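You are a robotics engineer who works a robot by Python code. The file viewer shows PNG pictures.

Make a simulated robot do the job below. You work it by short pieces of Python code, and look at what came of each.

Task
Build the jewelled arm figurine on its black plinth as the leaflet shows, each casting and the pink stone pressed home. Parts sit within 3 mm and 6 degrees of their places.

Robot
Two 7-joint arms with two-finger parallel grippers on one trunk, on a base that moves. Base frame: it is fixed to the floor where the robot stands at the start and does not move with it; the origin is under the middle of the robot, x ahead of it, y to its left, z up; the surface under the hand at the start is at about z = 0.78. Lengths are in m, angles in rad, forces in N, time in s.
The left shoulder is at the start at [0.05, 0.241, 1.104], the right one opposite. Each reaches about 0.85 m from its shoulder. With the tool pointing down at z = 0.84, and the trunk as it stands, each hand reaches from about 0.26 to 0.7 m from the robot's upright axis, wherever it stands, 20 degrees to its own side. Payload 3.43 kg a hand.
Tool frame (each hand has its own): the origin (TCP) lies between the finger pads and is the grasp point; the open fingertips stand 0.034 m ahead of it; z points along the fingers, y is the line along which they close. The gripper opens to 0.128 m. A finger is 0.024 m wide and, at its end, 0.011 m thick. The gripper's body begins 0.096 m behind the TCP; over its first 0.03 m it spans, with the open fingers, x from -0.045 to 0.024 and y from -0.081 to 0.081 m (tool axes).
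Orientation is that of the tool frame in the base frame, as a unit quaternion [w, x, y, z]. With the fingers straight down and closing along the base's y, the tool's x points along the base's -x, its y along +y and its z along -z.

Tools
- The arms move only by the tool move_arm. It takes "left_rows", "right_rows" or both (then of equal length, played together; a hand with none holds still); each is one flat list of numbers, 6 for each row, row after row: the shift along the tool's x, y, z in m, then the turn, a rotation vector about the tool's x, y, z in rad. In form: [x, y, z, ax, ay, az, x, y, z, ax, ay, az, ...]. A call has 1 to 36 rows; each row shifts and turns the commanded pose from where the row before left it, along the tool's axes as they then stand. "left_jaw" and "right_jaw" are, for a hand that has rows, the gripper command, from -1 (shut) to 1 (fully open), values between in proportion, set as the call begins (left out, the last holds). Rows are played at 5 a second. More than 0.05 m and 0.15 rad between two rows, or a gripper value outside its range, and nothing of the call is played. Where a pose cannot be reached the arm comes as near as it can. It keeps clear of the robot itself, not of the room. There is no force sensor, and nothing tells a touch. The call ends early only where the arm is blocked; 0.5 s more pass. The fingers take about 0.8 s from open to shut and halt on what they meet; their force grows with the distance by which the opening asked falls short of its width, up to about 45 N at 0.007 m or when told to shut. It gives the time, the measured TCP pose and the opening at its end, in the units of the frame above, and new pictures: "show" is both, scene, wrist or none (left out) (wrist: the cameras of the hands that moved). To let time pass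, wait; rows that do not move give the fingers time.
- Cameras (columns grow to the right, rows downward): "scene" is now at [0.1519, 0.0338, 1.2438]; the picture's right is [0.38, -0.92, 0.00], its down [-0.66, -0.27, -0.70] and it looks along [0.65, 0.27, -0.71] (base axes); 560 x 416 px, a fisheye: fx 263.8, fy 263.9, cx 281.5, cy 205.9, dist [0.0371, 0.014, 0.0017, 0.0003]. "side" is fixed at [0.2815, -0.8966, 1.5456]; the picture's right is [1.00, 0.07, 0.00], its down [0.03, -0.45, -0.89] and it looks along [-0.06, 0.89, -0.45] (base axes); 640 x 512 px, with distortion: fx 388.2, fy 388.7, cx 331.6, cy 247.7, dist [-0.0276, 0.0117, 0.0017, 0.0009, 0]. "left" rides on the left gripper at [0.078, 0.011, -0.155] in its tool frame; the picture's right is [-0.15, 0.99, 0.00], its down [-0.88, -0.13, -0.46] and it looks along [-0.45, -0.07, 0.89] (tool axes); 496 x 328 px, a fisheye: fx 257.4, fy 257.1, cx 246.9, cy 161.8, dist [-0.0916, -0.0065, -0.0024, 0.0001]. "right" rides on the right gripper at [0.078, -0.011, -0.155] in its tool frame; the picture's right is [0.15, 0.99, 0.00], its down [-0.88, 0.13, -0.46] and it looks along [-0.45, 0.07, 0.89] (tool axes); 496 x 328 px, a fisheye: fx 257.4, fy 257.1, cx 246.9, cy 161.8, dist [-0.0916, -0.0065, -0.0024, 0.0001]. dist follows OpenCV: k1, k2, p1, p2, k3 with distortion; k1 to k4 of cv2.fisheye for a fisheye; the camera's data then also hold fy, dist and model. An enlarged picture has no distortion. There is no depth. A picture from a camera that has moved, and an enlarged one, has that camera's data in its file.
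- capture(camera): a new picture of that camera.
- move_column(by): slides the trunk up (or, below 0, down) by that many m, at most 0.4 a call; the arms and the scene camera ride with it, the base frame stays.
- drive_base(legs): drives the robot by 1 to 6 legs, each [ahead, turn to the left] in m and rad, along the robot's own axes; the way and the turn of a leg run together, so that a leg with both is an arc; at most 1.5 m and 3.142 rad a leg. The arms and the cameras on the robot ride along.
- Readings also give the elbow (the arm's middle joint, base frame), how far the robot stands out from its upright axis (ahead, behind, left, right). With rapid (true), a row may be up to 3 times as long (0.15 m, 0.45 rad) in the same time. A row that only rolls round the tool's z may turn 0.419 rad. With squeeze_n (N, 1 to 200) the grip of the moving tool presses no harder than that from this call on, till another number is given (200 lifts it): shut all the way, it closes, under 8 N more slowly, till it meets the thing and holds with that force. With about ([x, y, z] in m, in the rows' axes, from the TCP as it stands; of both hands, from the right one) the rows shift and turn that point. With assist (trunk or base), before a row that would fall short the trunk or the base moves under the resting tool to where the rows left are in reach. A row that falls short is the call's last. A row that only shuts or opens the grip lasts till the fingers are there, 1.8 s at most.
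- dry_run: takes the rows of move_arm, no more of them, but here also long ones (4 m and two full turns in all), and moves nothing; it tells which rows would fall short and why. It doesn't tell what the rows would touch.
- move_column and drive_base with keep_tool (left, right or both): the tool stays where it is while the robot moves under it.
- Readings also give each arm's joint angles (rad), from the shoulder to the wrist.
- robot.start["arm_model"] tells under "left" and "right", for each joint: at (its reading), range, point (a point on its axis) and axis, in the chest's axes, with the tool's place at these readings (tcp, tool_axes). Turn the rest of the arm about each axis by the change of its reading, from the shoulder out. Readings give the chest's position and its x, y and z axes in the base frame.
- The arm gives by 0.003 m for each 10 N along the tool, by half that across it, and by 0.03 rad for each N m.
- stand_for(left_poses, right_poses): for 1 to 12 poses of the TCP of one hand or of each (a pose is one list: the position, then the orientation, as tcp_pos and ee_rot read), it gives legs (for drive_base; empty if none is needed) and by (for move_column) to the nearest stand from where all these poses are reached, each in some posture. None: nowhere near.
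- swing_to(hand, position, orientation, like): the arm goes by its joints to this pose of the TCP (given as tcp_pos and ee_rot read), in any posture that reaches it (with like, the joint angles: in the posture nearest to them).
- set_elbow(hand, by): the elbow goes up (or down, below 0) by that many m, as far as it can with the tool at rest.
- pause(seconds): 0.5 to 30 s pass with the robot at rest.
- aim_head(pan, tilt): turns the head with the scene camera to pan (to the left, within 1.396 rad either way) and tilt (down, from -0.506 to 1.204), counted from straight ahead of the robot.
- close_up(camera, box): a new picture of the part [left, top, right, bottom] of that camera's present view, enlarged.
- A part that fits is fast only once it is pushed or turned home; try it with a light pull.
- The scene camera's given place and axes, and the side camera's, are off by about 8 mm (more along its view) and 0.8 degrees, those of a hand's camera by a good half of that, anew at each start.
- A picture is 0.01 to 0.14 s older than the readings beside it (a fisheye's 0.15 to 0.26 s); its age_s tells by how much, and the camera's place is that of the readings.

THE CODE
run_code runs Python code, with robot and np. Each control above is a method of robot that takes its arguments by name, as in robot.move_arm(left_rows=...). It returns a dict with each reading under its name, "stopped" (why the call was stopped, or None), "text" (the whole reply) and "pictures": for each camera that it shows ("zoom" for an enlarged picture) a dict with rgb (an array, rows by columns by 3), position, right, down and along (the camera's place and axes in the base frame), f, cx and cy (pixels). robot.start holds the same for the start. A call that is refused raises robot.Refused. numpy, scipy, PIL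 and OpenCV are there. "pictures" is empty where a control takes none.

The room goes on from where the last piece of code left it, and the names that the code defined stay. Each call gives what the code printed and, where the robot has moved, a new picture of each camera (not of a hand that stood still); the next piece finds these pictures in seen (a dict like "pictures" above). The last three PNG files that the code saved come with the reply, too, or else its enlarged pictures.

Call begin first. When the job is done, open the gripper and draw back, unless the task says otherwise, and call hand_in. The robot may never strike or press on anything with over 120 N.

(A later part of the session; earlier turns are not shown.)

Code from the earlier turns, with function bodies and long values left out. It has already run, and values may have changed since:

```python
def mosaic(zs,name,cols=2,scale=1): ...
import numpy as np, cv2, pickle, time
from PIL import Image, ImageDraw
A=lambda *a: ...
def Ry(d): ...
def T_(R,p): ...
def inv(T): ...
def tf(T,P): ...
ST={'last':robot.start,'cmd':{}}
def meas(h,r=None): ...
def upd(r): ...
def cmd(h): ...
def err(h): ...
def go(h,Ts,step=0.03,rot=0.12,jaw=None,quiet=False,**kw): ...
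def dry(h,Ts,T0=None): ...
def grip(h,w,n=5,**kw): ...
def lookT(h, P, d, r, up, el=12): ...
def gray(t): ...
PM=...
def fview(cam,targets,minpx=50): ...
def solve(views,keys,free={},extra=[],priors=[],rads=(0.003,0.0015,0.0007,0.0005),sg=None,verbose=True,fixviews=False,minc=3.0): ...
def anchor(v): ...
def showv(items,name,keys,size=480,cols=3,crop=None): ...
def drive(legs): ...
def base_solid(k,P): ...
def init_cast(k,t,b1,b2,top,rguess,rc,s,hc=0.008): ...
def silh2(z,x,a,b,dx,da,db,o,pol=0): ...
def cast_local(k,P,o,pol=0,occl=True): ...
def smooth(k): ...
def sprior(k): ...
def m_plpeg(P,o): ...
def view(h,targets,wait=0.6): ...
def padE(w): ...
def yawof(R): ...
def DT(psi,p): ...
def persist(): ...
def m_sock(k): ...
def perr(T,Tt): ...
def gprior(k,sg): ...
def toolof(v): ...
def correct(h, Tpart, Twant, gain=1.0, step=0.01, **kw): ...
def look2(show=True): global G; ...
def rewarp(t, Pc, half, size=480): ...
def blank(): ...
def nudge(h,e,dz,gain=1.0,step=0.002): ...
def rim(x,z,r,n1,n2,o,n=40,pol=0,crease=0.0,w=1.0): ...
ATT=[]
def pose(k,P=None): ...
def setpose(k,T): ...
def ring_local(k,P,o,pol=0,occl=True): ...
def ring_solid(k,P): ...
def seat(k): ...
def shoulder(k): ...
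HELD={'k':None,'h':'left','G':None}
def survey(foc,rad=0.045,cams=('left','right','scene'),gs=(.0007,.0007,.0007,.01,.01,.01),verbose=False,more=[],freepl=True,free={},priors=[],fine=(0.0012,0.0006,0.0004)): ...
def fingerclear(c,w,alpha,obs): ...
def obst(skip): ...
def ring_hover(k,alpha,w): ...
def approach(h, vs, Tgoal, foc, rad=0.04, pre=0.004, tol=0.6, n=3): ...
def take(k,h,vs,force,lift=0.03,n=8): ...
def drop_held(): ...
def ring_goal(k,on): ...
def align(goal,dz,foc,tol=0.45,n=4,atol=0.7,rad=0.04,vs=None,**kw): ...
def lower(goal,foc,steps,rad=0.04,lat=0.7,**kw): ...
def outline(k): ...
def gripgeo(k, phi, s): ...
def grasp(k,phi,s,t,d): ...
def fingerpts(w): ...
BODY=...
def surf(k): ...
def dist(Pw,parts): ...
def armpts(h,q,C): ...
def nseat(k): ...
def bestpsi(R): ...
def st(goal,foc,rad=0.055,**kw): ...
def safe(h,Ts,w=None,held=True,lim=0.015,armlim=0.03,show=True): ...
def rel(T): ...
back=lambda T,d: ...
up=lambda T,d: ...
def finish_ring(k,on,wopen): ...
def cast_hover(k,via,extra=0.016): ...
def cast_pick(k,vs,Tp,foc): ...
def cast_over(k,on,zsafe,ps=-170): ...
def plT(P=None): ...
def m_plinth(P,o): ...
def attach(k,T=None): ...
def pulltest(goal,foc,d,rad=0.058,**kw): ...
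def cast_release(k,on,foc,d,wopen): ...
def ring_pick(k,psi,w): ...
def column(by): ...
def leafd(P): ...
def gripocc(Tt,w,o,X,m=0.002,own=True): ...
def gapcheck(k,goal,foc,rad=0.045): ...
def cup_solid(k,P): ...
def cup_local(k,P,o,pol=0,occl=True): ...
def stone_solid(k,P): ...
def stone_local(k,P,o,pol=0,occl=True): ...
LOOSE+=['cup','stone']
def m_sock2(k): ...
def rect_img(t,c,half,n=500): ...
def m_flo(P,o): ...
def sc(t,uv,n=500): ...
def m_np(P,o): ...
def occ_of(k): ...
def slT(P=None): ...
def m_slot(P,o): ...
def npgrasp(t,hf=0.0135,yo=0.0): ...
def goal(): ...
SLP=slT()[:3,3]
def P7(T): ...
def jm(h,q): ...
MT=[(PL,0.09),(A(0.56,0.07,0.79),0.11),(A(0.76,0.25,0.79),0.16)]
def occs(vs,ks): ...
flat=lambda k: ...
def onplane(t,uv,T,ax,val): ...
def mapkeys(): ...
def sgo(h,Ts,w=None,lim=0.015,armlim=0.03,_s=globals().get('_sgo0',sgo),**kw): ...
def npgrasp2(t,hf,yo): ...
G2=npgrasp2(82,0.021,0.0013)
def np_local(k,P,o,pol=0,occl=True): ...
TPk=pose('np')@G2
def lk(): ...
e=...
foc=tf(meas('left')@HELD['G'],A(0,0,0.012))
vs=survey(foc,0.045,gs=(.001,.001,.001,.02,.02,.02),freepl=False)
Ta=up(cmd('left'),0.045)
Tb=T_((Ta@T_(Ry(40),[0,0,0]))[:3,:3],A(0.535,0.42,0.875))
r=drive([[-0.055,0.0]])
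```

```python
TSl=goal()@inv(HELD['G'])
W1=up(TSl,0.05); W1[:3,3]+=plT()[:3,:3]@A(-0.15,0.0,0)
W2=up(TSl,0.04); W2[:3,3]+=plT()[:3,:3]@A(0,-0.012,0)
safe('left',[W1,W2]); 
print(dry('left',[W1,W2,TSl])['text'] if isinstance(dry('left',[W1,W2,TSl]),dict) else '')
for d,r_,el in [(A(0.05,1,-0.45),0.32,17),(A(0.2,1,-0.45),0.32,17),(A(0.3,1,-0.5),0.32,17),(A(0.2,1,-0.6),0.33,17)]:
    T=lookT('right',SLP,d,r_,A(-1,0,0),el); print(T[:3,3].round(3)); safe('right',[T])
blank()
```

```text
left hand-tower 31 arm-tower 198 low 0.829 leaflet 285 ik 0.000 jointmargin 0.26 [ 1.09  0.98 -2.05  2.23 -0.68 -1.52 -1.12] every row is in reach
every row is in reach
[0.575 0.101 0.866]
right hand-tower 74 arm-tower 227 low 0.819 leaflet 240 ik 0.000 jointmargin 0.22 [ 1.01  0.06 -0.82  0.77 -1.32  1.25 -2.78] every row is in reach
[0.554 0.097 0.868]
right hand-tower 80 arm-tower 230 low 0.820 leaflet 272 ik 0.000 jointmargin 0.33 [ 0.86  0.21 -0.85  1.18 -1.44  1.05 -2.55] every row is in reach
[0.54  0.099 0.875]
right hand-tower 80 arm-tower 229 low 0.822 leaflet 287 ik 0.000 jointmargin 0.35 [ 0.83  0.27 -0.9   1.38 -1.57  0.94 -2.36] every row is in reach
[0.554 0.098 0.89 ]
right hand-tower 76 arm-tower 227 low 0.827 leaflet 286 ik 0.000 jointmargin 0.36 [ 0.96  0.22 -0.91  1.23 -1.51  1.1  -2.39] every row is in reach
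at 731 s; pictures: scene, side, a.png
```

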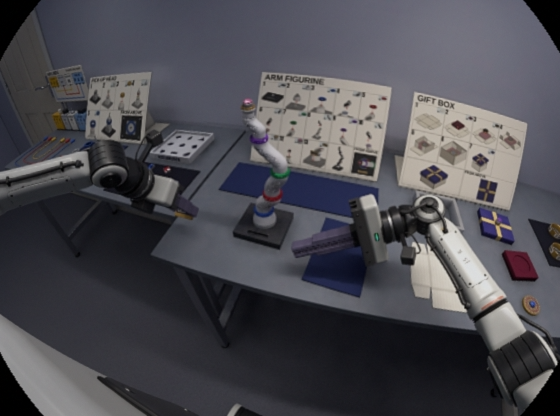

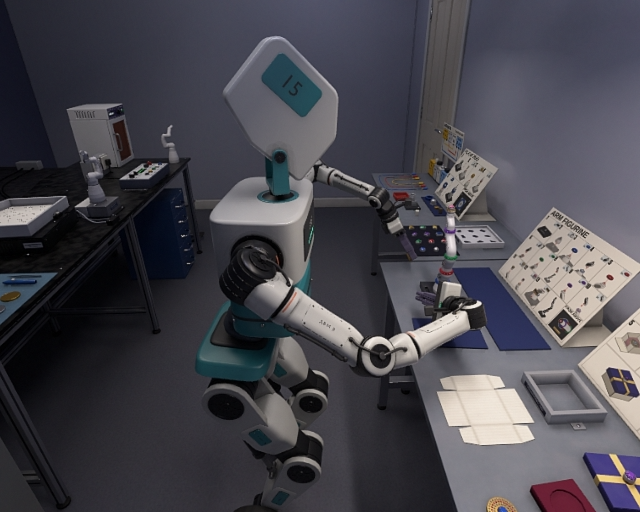

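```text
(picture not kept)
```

```python
TRS=lookT('right',SLP,A(0.05,1,-0.45),0.32,A(-1,0,0),17)
sgo('right',[TRS])
sgo('left',[W1],step=0.02,rot=0.08)
sgo('left',[W2],step=0.02,rot=0.08)
print(ST['last']['right_elbow'],ST['last']['left_elbow'])
foc=tf(goal(),A(0,0,0.025))
vs=survey(foc,0.05,gs=(.0007,.0007,.0007,.015,.015,.01),freepl=False); print(perr(pose('np'),goal()).round(2))
showv([(v,0) for v in vs],'a.png',['np','slot','pl'],520)
```

```text
right hand-tower 74 arm-tower 227 low 0.819 leaflet 240 ik 0.000 jointmargin 0.22 [ 1.01  0.06 -0.82  0.77 -1.32  1.25 -2.78] every row is in reach
right at [0.5703 0.1028 0.8652] err [-5.06  1.79 -1.24 -0.04  0.11  0.04] w 0.003
left hand-tower 104 arm-tower 198 low 0.832 leaflet 285 ik 0.000 jointmargin 0.25 [ 1.18  1.47 -2.06  2.15 -0.89 -1.03 -0.87] every row is in reach
left at [0.4897 0.3915 0.8687] err [-0.44 -0.68 -1.09 -0.07  0.11  0.1 ] w 0.0491
left hand-tower 31 arm-tower 243 low 0.829 leaflet 287 ik 0.000 jointmargin 0.27 [ 1.05  1.   -1.98  2.24 -0.69 -1.5  -1.16] every row is in reach
left at [0.4881 0.2416 0.8597] err [-0.29 -0.11 -0.09 -0.07  0.18  0.1 ] w 0.0491
[0.3346, -0.2446, 0.9682] [0.2268, 0.4885, 1.0323]
plinth [0. 0. 0.] tool-cmd [ 1.1  -0.49  1.54  0.03  0.41  0.1 ] dG [ 0.  -0.1  0.1  0.2  0.2  0.2]
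[-10.95  -1.12  41.34   0.26   0.25   0.24]
at 738 s; pictures: scene, right, left, side, a.png
```

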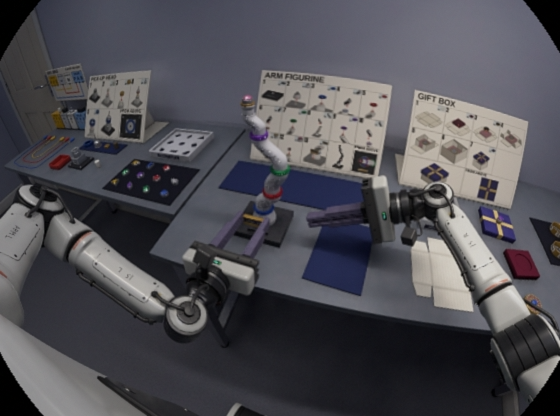

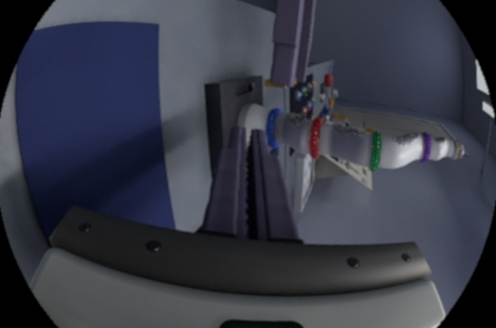

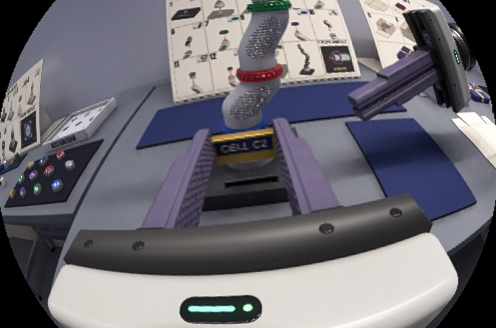

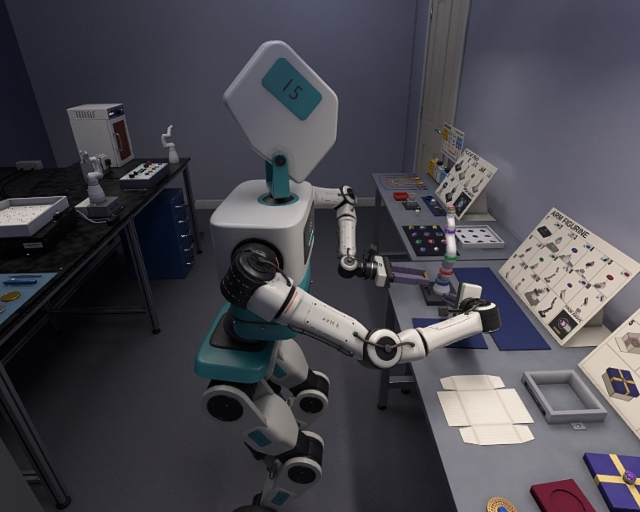

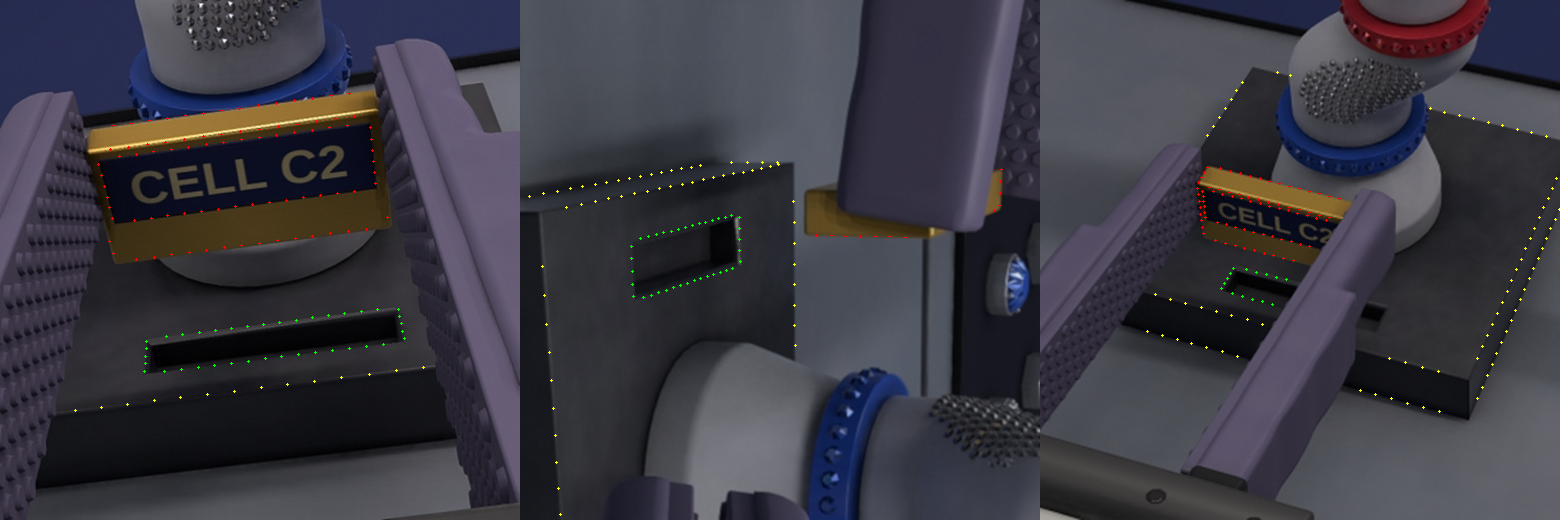

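```python
NGS=dict(gs=(.0005,.0005,.0005,.006,.006,.004),freepl=False)
foc=tf(goal(),A(0,0,0.014))
correct('left',pose('np'),up(goal(),0.018),step=0.006)
vs,e=align(goal,0.0105,foc,rad=0.042,atol=0.7,tol=0.45,n=4,**NGS)
print('body low',tf(toolof(vs[0]),BODY)[:,2].min())
showv([(v,0) for v in vs],'a.png',['np','slot'],520)
```

```text
plinth [0. 0. 0.] tool-cmd [-0.9   1.34 -0.8   0.03  0.15 -0.23] dG [ 0.2  0.2 -0.7 -0.   0.  -0.1]
  err [-2.53  1.43 16.12 -0.12 -0.28 -0.34]
plinth [0. 0. 0.] tool-cmd [ 1.19 -0.34  0.24  0.03  0.17 -0.22] dG [ 0.  -0.  -0.   0.1 -0.   0. ]
  err [ 2.04 -1.67 11.54 -0.09 -0.25 -0.23]
plinth [0. 0. 0.] tool-cmd [ 1.6  -0.23  0.05  0.04  0.13 -0.2 ] dG [ 0.  -0.1  0.  -0.  -0.  -0. ]
  err [ 0.42  0.18 10.36 -0.09 -0.27 -0.23]
plinth [0. 0. 0.] tool-cmd [ 1.6   0.75 -0.33  0.03  0.14 -0.21] dG [ 0.   0.1 -0.1 -0.   0.  -0. ]
  err [ 0.03  0.96 10.13 -0.1  -0.27 -0.25]
plinth [0. 0. 0.] tool-cmd [-0.    0.62 -0.41  0.03  0.14 -0.19] dG [-0.1 -0.   0.3 -0.   0.  -0. ]
  err [-1.31  0.17 10.33 -0.14 -0.31 -0.25]
body low 0.7983237589565003
at 744 s; pictures: scene, left, side, a.png
```

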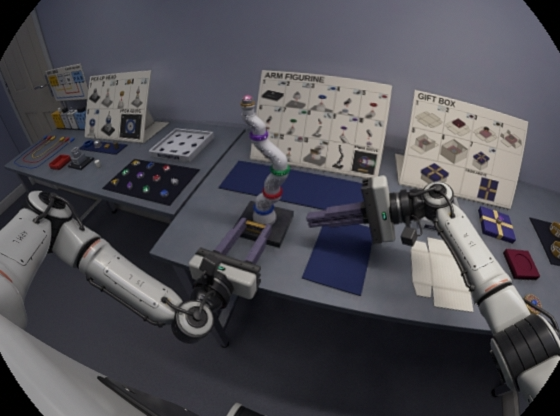

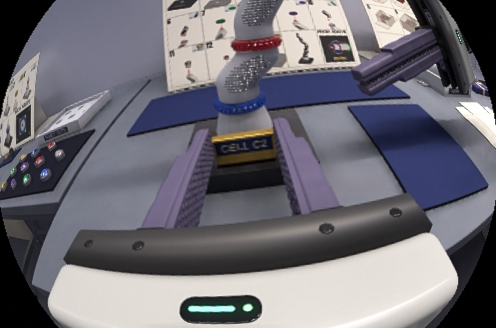

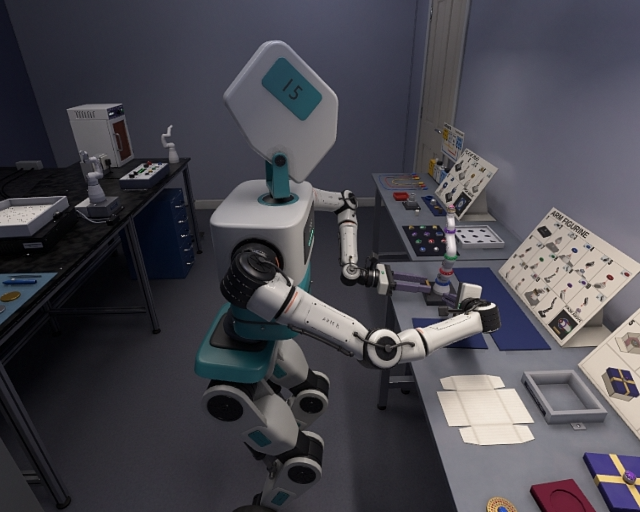

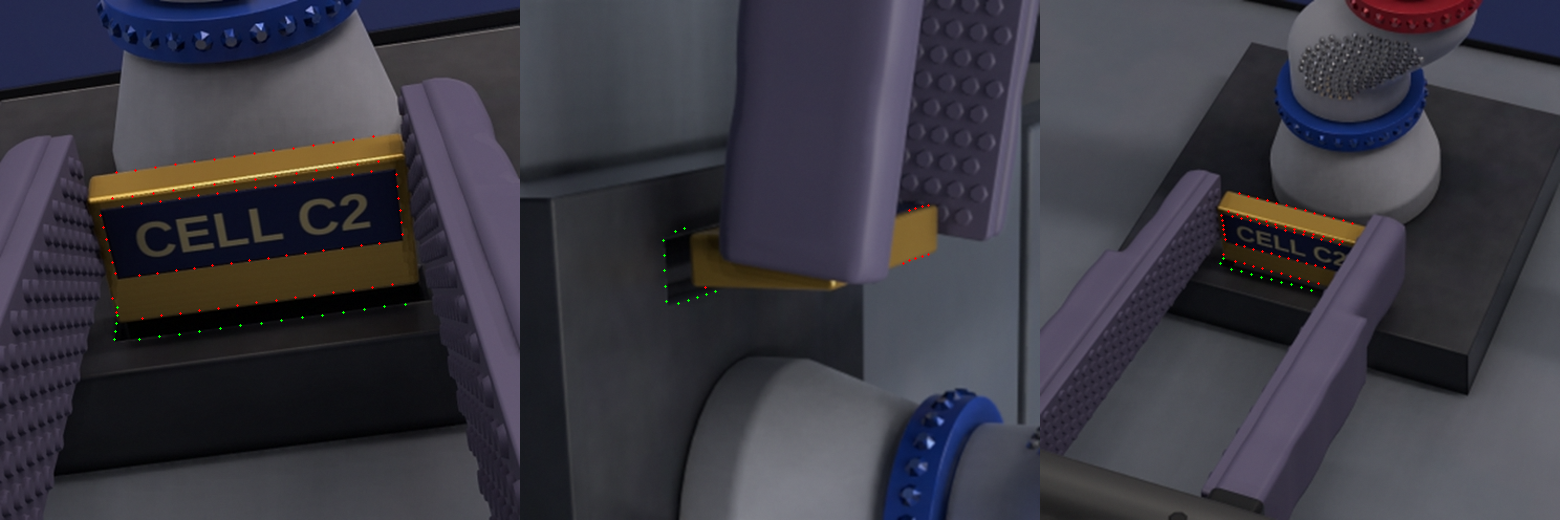

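```python
nudge('left',e*0.6,-0.002); vs,e=st(goal,foc,0.042,**NGS)
for i in range(3):
    if np.abs(e[:2]).max()<0.55: break
    nudge('left',e*0.55,(7.8-e[2])/1000*0.5); vs,e=st(goal,foc,0.042,**NGS)
showv([(v,0) for v in vs],'a.png',['np','slot'],520)
```

```text
plinth [0. 0. 0.] tool-cmd [ 1.03 -0.04 -0.19  0.03  0.14 -0.21] dG [ 0.   0.  -0.2 -0.  -0.1  0. ]
  err [ 0.3  -0.65  8.59 -0.13 -0.23 -0.27]
plinth [0. 0. 0.] tool-cmd [ 1.1  -0.51 -1.07  0.04  0.15 -0.21] dG [-0.   0.  -0.  -0.   0.1 -0. ]
  err [ 0.19 -0.79  7.31 -0.17 -0.29 -0.32]
plinth [0. 0. 0.] tool-cmd [ 0.96 -0.38  0.03  0.03  0.12 -0.19] dG [ 0.1 -0.1  0.1 -0.   0.  -0. ]
  err [ 0.07 -0.16  8.71 -0.19 -0.32 -0.33]
at 748 s; pictures: scene, side, a.png
```

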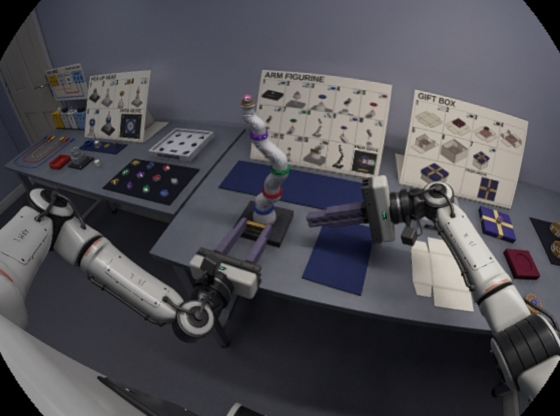

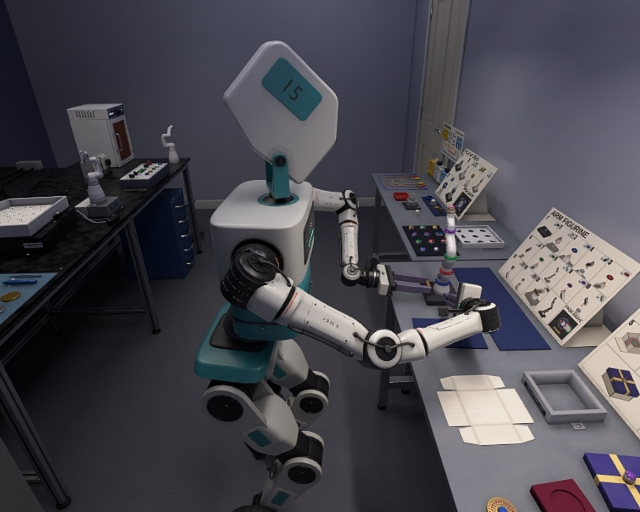

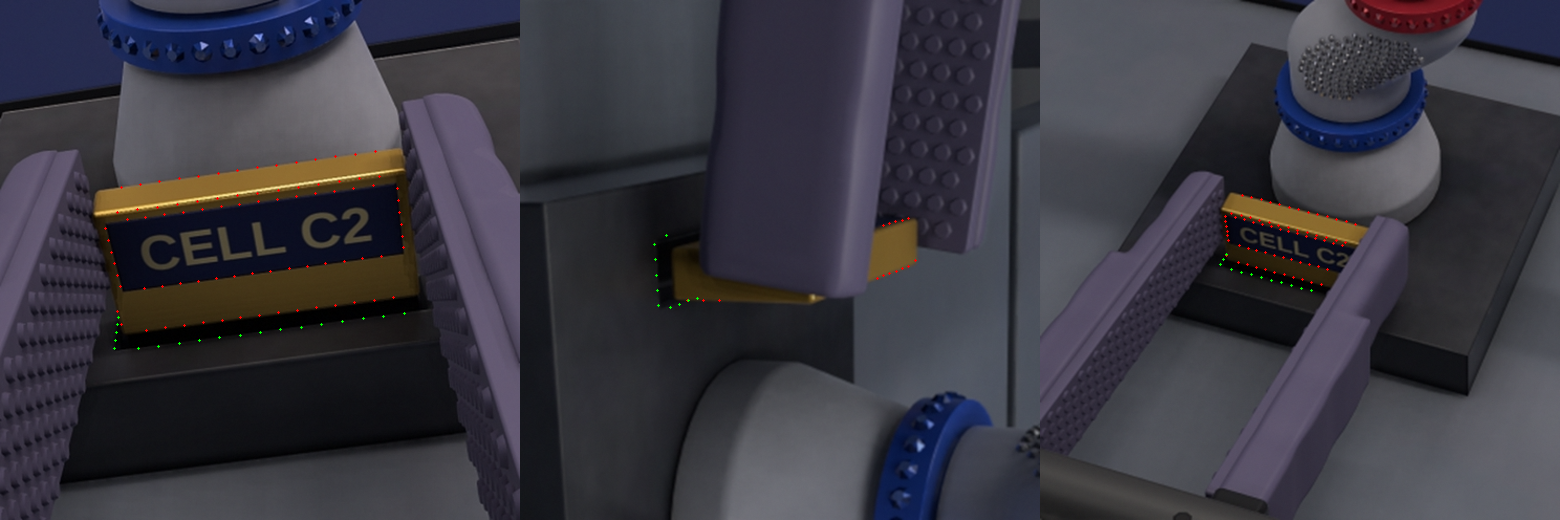

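```python
vs,e,ok=lower(goal,foc,[0.0062,0.004,0.002,0.0005],rad=0.042,lat=0.4,**NGS)
print(ok,err('left').round(2),'body low',tf(toolof(vs[0]),BODY)[:,2].min(),'finger over plinth',tf(toolof(vs[0]),fingerpts(0.05))[:,2].min()-0.8008)
showv([(v,0) for v in vs],'a.png',['np','slot'],520)
```

```text
plinth [0. 0. 0.] tool-cmd [ 0.67  0.79  0.66  0.04  0.13 -0.22] dG [-0.   0.  -0.2  0.1  0.1  0. ]
  want 6.2 err [-0.41  1.03  6.85 -0.13 -0.38 -0.31]
plinth [0. 0. 0.] tool-cmd [ 0.5   0.75 -0.02  0.04  0.16 -0.22] dG [ 0.1 -0.   0.  -0.1  0.1 -0.1]
  want 4.0 err [-0.39  0.59  3.36 -0.19 -0.47 -0.35]
plinth [0. 0. 0.] tool-cmd [ 0.22  0.85 -0.08  0.03  0.02 -0.11] dG [-0.  0. -0.  0.  0.  0.]
  want 2.0 err [-0.46  0.5   2.01 -0.18 -0.62 -0.22]
plinth [0. 0. 0.] tool-cmd [ 0.15  0.89 -0.05  0.03  0.16 -0.21] dG [ 0.  0. -0.  0. -0. -0.]
  want 0.5 err [-0.42  0.28  0.46 -0.18 -0.46 -0.28]
True [-0.67 -0.16 -0.58 -0.08  0.1  -0.21] body low 0.7883249255691175 finger over plinth 0.001983614961574509
at 753 s; pictures: scene, left, side, a.png
```

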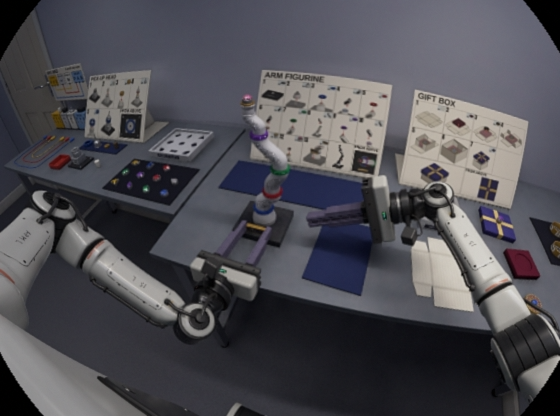

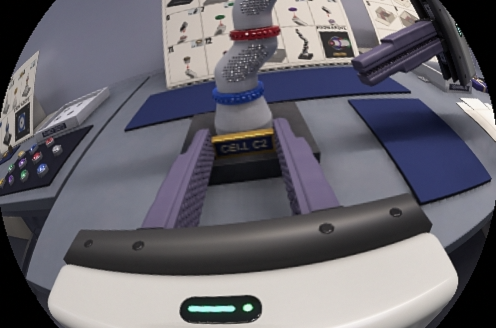

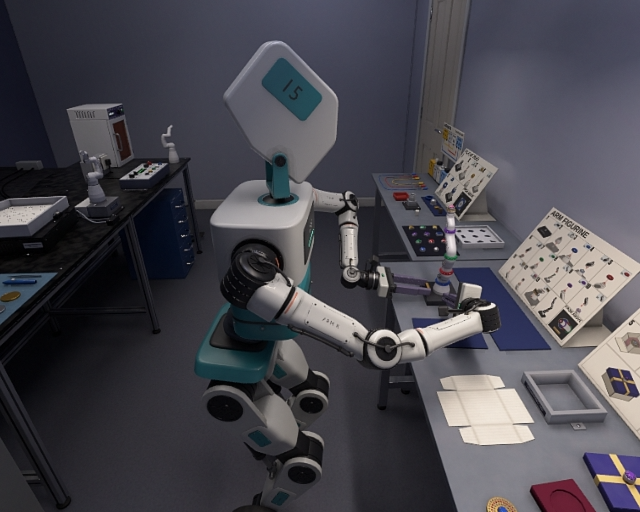

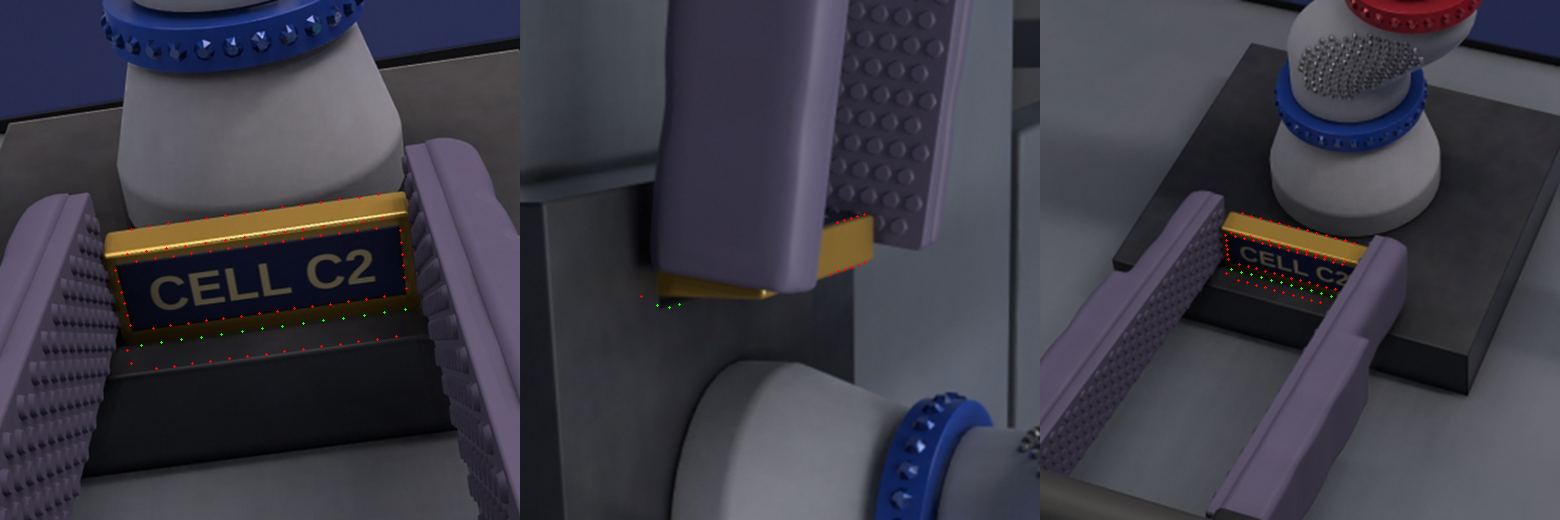

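```python
for i in range(3):
    z0=e[2]; nudge('left',e*0.3,-0.001); vs,e=st(goal,foc,0.042,**NGS); dz=perr(toolof(vs[0]),cmd('left'))[2]
    print('moved',round(e[2]-z0,2),'give',round(dz,2),'finger over plinth',round((tf(toolof(vs[0]),fingerpts(0.05))[:,2].min()-0.8008)*1000,2))
    if dz>1.3: break
showv([(v,0) for v in vs],'a.png',['np','slot'],520)
```

```text
plinth [0. 0. 0.] tool-cmd [-0.03  1.16  0.6   0.15 -0.03 -0.17] dG [-0.  -0.   0.1  0.  -0.  -0. ]
  err [-0.33  0.58  0.21 -0.05 -0.64 -0.21]
moved -0.25 give 0.6 finger over plinth 1.82
plinth [0. 0. 0.] tool-cmd [-0.18  1.27  1.55  0.2  -0.06 -0.17] dG [-0.  -0.   0.   0.  -0.1  0. ]
  err [-0.35  0.55  0.16  0.   -0.6  -0.19]
moved -0.05 give 1.55 finger over plinth 1.81
at 755 s; pictures: scene, side, a.png
```

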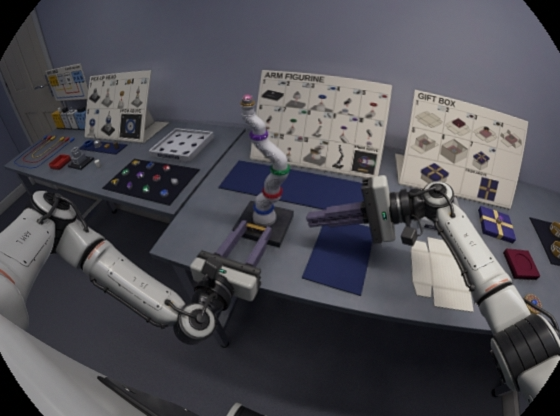

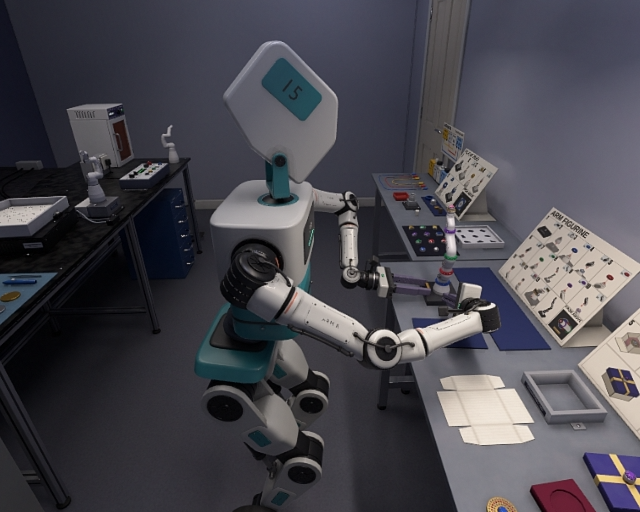

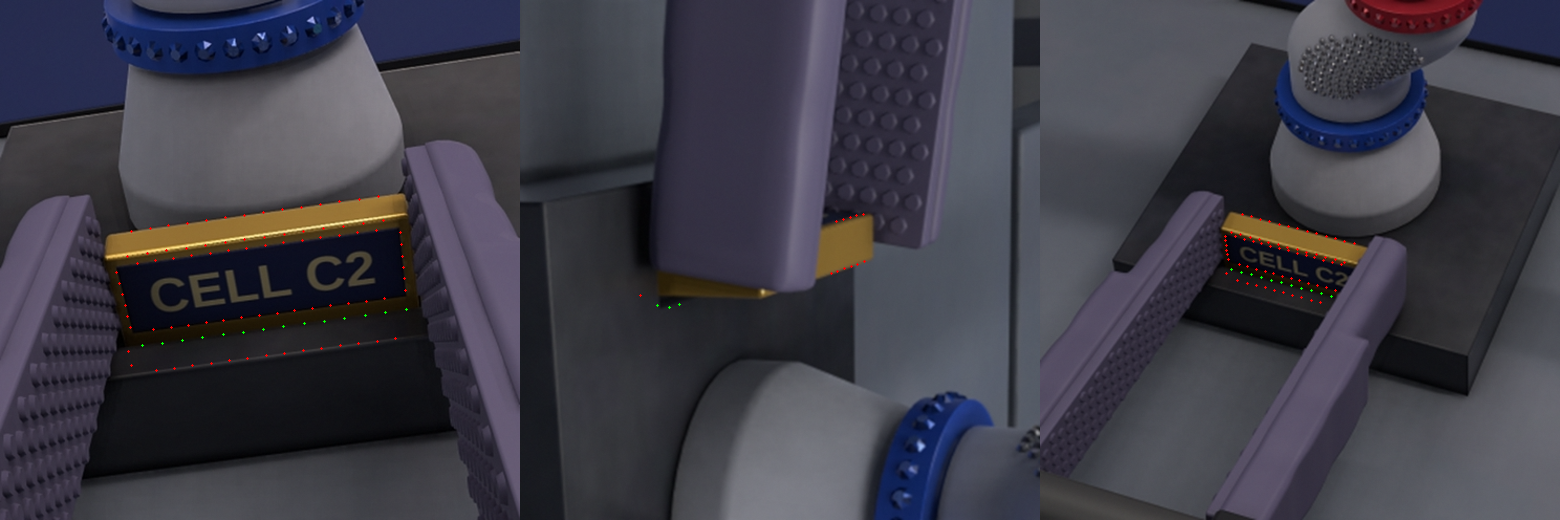

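```python
nudge('left',e*0,0.0012)
grip('left',0.066); drop_held()
T1=up(back(cmd('left'),0.012),0.004); T2=up(back(cmd('left'),0.045),0.018)
go('left',[T1,T2],step=0.006)
setpose('np',goal()); 
vs=[view('left',[(foc,0.042)]+MT),view('right',[(foc,0.042)]+MT,wait=0),fview('scene',[(foc,0.042)]+MT)]
def occ_pl(o,X):
    Xl=tf(inv(plT()),X); return (Xl[:,2]<-0.0003)&(np.abs(Xl[:,0])<0.03)&(np.abs(Xl[:,1]+0.041)<0.008)
occs(vs,ATT+['np'])
for v in vs: v['occ'].append(occ_pl)
solve(vs,mapkeys()+ATT,{'pl':None},rads=(0.003,0.0015,0.0007),verbose=False); setpose('np',goal())
solve(vs,mapkeys()+ATT+['np'],{'pl':None,'np_p':None},priors=gprior('np',[.002,.002,.002,.05,.05,.05]),rads=(0.0012,0.0007,0.0004))
print('plate vs slot',perr(pose('np'),goal()).round(2),PM['pl'])
showv([(v,0) for v in vs],'a.png',[],520)
```

```text
left width 0.0662 err [-1.19  1.   -0.88  0.18 -0.3  -0.14]
left at [0.4566 0.2387 0.8424] err [ 0.47 -0.42 -0.86  0.09 -0.05 -0.22] w 0.0662
edges 1614 median |res| mm 0.109 within .25mm 0.79
 view 0 left vs reading [ 1.6 -0.6  0.7 -1.5 -2.4  1.2] sd [0.05 0.09 0.11 0.57 0.27 0.21]
 view 1 right vs reading [-1.2  1.7  0.5 -1.2 -0.4  3.2] sd [0.07 0.09 0.08 0.62 0.53 0.47]
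 view 2 scene [ 0.1  0.  -0.1  0.  -0.1 -0.1] sd [0.21 0.19 0.11 0.28 0.39 0.31]
  pl [573.44 247.49  67.73] sd [0.08 0.06 0.72]
  np_p [-0.4  -0.17  0.18  5.62  3.61  0.04] sd [0.07 0.13 0.04 4.7  2.09 2.09]
plate vs slot [-0.22  0.41  0.18  0.23 -0.31 -0.02] [0.5734 0.2475 0.0677]
at 760 s; pictures: scene, left, side, a.png
```

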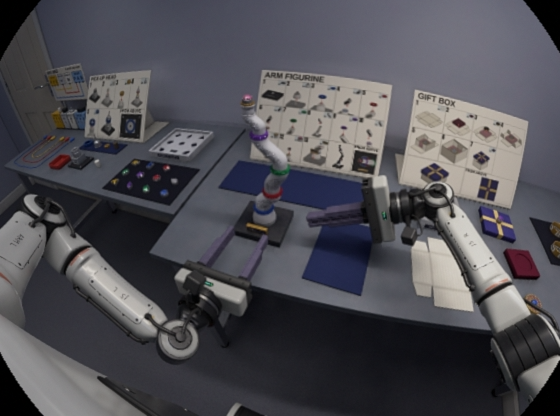

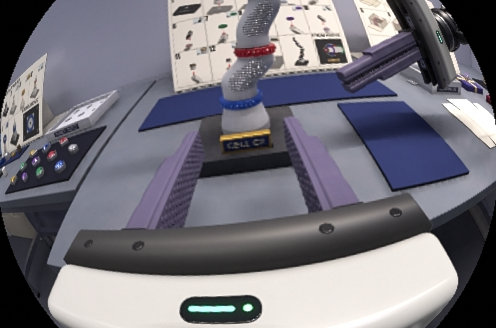

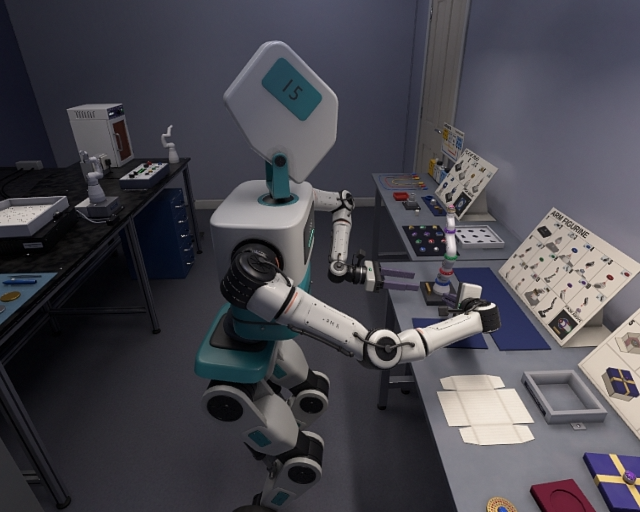

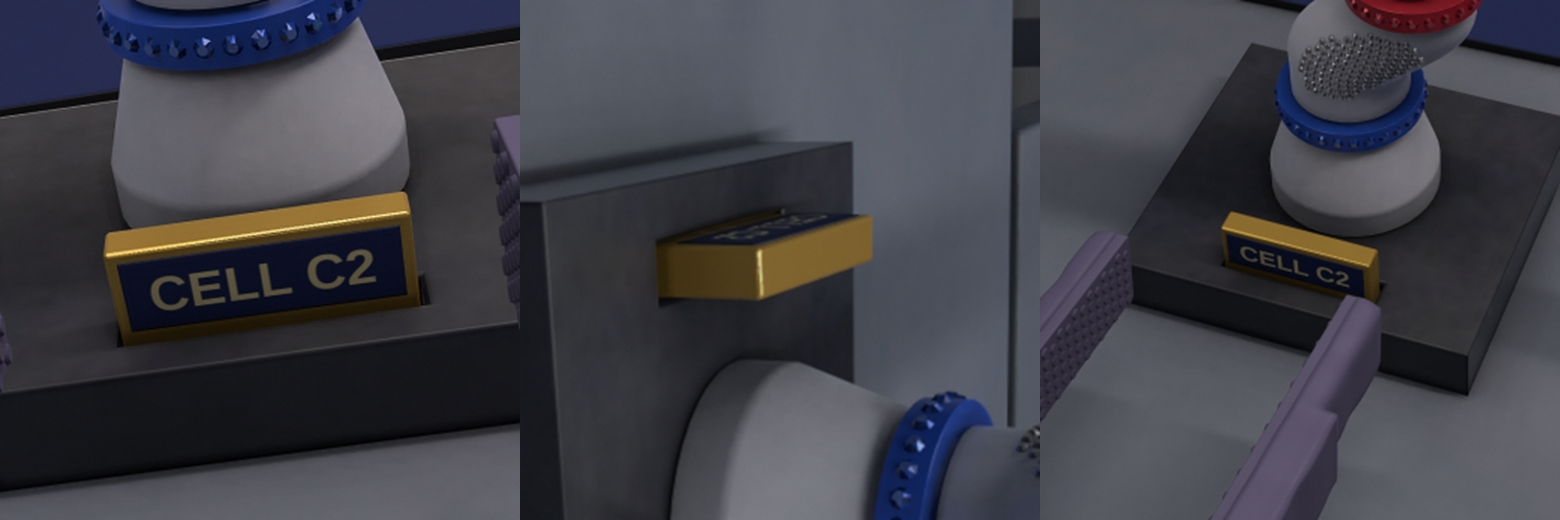

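```python
LOOSE[:]=[]; attach('np',pose('np'))
sgo('right',[up(back(cmd('right'),0.06),0.07)])
T1=up(cmd('left'),0.07); T1[:3,3]+=[0,0.05,0]
ok=safe('left',[T1]); print(ok)
sgo('left',[T1],step=0.015)
J=[pose(k)[:3,3] for k in ('c2','c4','c6','c8','c10','cup')]; J[0]=J[0]+[0,0,0.008]; J[5]=J[5]+[0,0,0.012]
tg=[(p,0.036) for p in J]
vs=[view('left',tg+MT),view('right',tg+MT,wait=0),fview('scene',tg+MT)]
print([len(v['tiles']) for v in vs])
showv([(v,i) for v in vs for i in range(6)],'a.png',[],300,6)
```

```text
right hand-tower 78 arm-tower 248 low 0.837 leaflet 246 ik 0.000 jointmargin 0.28 [ 1.11  0.21 -0.77  0.99 -1.28  1.37 -2.56] every row is in reach
right at [0.5825 0.0472 0.9619] err [-0.71  0.38  0.93 -0.14  0.11  0.05] w 0.003
left hand-tower 52 arm-tower 254 low 0.823 leaflet 327 ik 0.000 jointmargin 0.04 [ 1.2   1.3  -2.07  2.47 -0.71 -1.39 -1.18] every row is in reach
True
left hand-tower 52 arm-tower 254 low 0.823 leaflet 327 ik 0.000 jointmargin 0.04 [ 1.2   1.3  -2.07  2.47 -0.71 -1.39 -1.18] every row is in reach
left at [0.4571 0.2878 0.9143] err [ 0.97 -1.32  1.04  0.09 -0.14 -0.22] w 0.0662
[8, 9, 9]
at 763 s; pictures: scene, right, left, side, a.png
```

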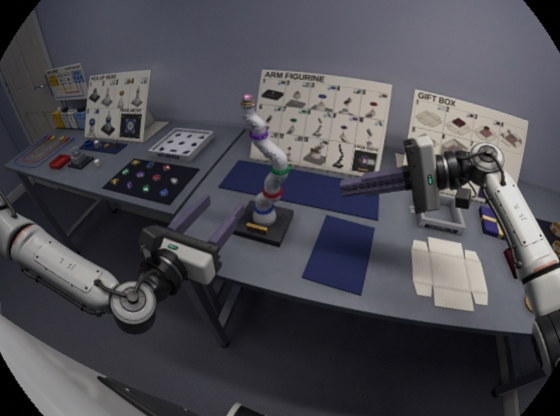

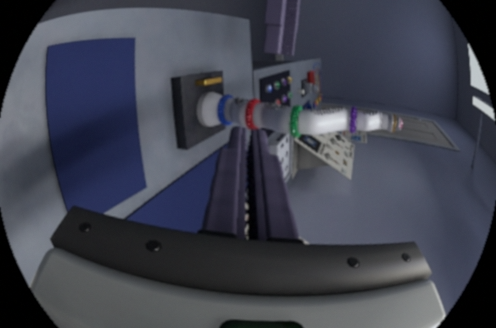

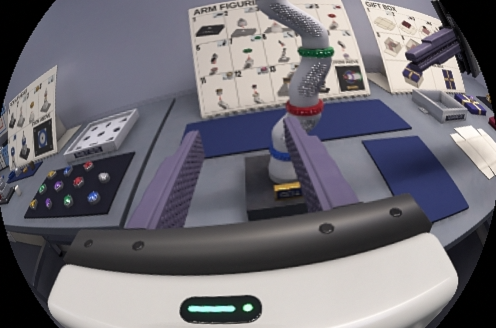

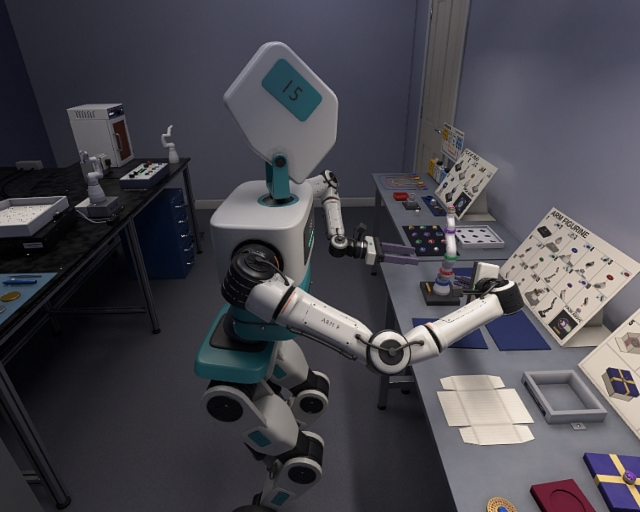

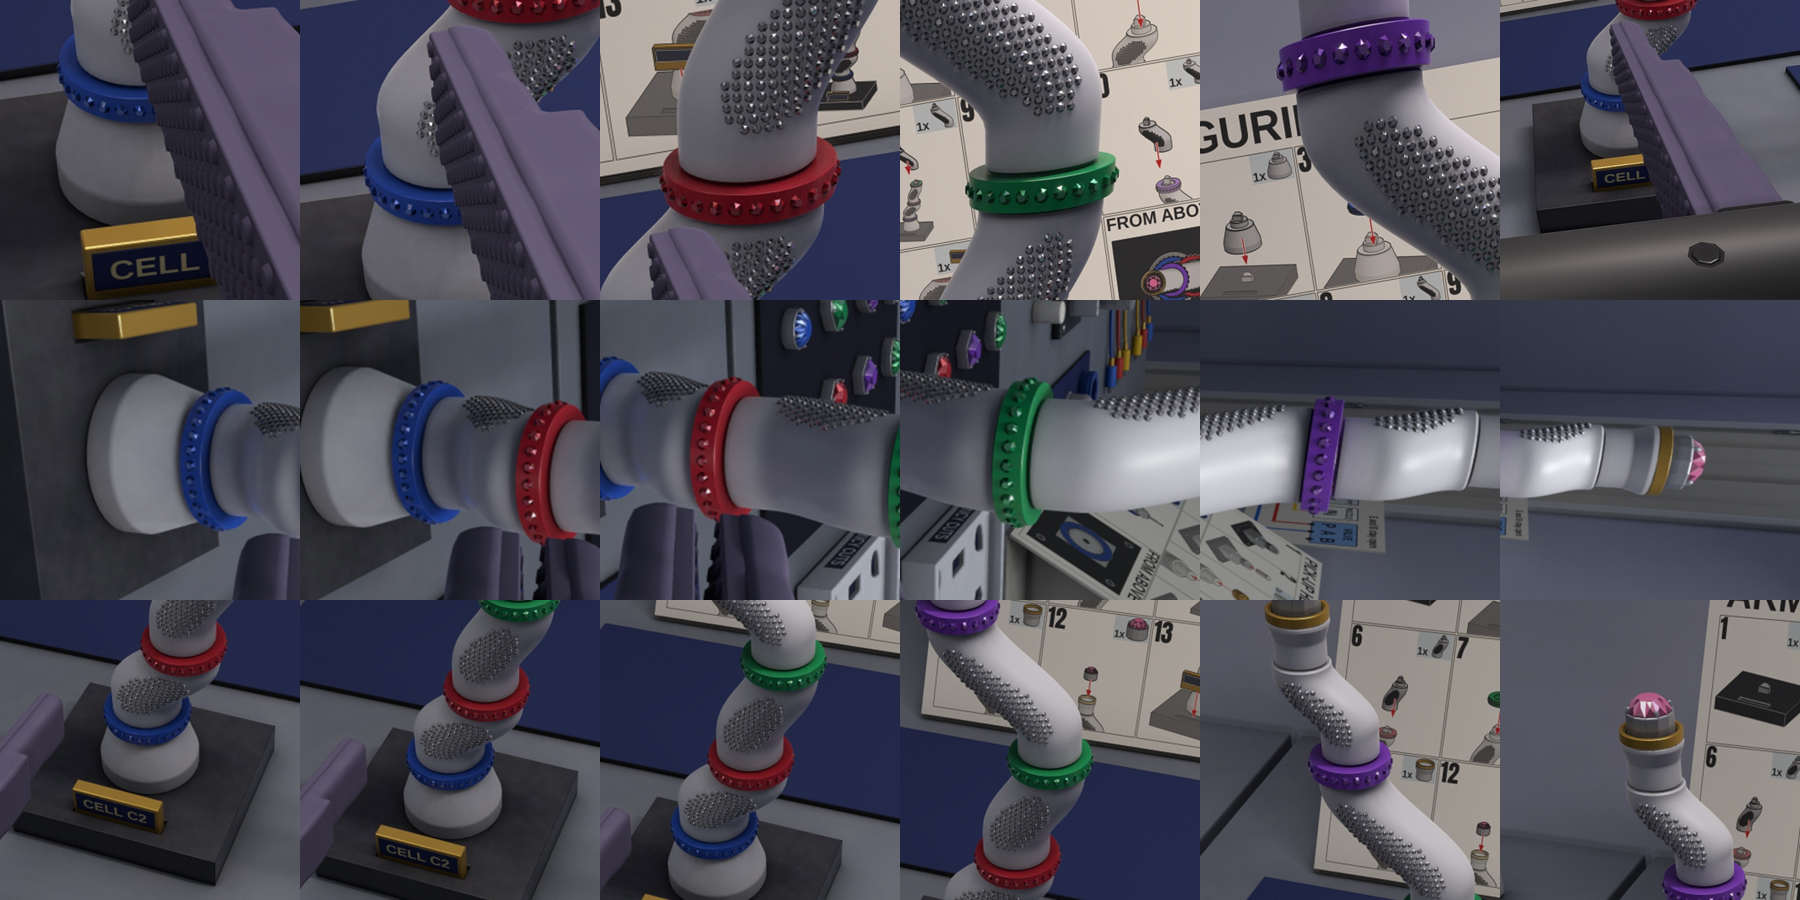

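```python
occs(vs,ATT)
for v in vs: v['occ'].append(occ_pl)
R0={k:pose(k).copy() for k in ATT}; Rrel={k:inv(plT())@pose(k) for k in ATT}
solve(vs,mapkeys()+ATT,{'pl':None},rads=(0.003,0.0015,0.0007,0.0005),verbose=True)
ks=[k for k in ATT if k!='np']; pr=[]
for k in ks: pr+=gprior(k,[.002,.002,.003,.02,.02,.02])
solve(vs,mapkeys()+ATT,{k+'_p':None for k in ks},priors=pr,rads=(0.0015,0.0007,0.0004),verbose=False)
for k in ks: print(k,perr(pose(k),plT()@Rrel[k]).round(1))
for k in ks: setpose(k,plT()@Rrel[k])
showv([(vs[2],1),(vs[2],3),(vs[2],5),(vs[1],1),(vs[1],3),(vs[1],5)],'a.png',ks,520)
```

```text
edges 2285 median |res| mm 0.097 within .25mm 0.84
 view 0 left vs reading [ 1.  -1.  -0.2 -1.  -3.6  0.6] sd [0.03 0.07 0.07 0.42 0.2  0.13]
 view 1 right vs reading [-0.   1.4  1.  -1.5 -0.1  1. ] sd [0.05 0.06 0.04 0.24 0.31 0.15]
 view 2 scene [-0.  -0.9  1.  -1.5  0.2 -0.4] sd [0.13 0.12 0.07 0.18 0.2  0.17]
  pl [573.51 247.74  67.95] sd [0.05 0.04 0.43]
c2 [-0.1 -0.1  0.3 -0.4  0.5 -0. ]
blue [ 0.2 -0.1  0.3 -0.7 -0.6 -0. ]
c4 [-0.3 -0.3  0.2 -0.5 -0.2 -0.8]
red [-0.4 -0.9 -0.  -0.4  0.   0. ]
c6 [-0.3 -0.1  0.3  0.   0.6 -0.4]
green [ 0.  -0.2  0.1 -0.3 -0.2 -0. ]
c8 [-0.3 -0.2  0.3 -0.4 -0.  -0.1]
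purple [ 0.5  0.2 -0.4 -0.3 -0.  -0. ]
c10 [-0.3 -0.1  0.1  0.1  0.4  0.5]
cup [-0.4 -0.6  0.1 -0.5  0.2  0. ]
stone [-0.2 -0.3 -0.2 -0.8  0.2  0.5]
at 763 s; pictures: a.png
```

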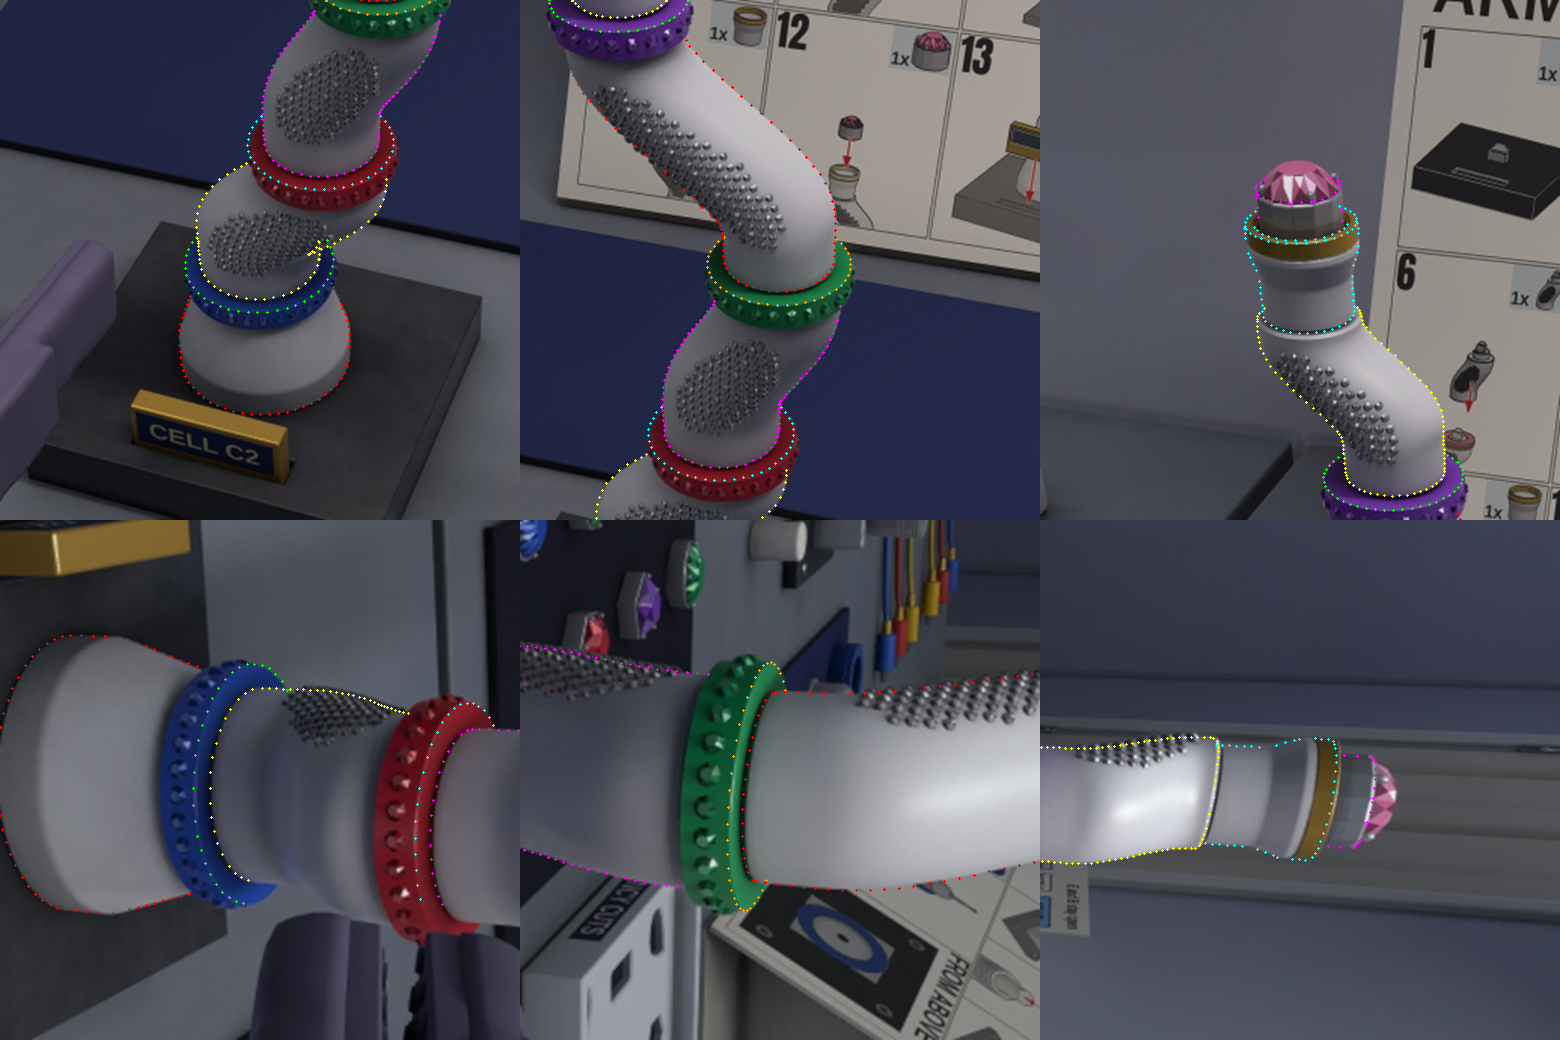

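```python
T=cmd('right').copy(); T[:3,3]+=[-0.03,-0.07,0.04]
sgo('right',[T],0.12)
grip('left',0.12)
print([(k,v) for k,v in ST['last'].items() if 'stands' in k or 'ahead' in k])
r=drive([[-0.09,0.0]]); print(r['stopped'])
upd(robot.pause(seconds=3))
v=fview('scene',[(A(0.577,0.25,0.945),0.19)])
z=robot.close_up(camera='side',box=[380,190,520,320])['pictures']['zoom']
mosaic([Image.fromarray(v['tiles'][0]['rgb']).resize((760,760),Image.LANCZOS),Image.fromarray(z['rgb']).resize((760,760),Image.LANCZOS)],'a.png',2)
```

```text
right hand-tower 104 arm-tower 321 low 0.892 leaflet 298 ik 0.000 jointmargin 0.47 [ 1.07  0.42 -0.71  1.26 -1.21  1.43 -2.44] every row is in reach
right at [ 0.5521 -0.0231  1.0016] err [-1.11  0.08  0.63  0.2  -0.08 -0.11] w 0.1199
left width 0.1202 err [ 0.67 -1.52  0.84  0.18 -0.21 -0.14]
[('stands out', [0.617, 0.28, 0.598, 0.43])]
[-0.0738, -0.0005, 0.002] [0.3665, 0.2874, 0.9124] [0.4631, -0.0251, 1.0009] [-0.0739, -0.0004, 1.1231]
None
at 771 s; pictures: scene, right, left, side, a.png
```

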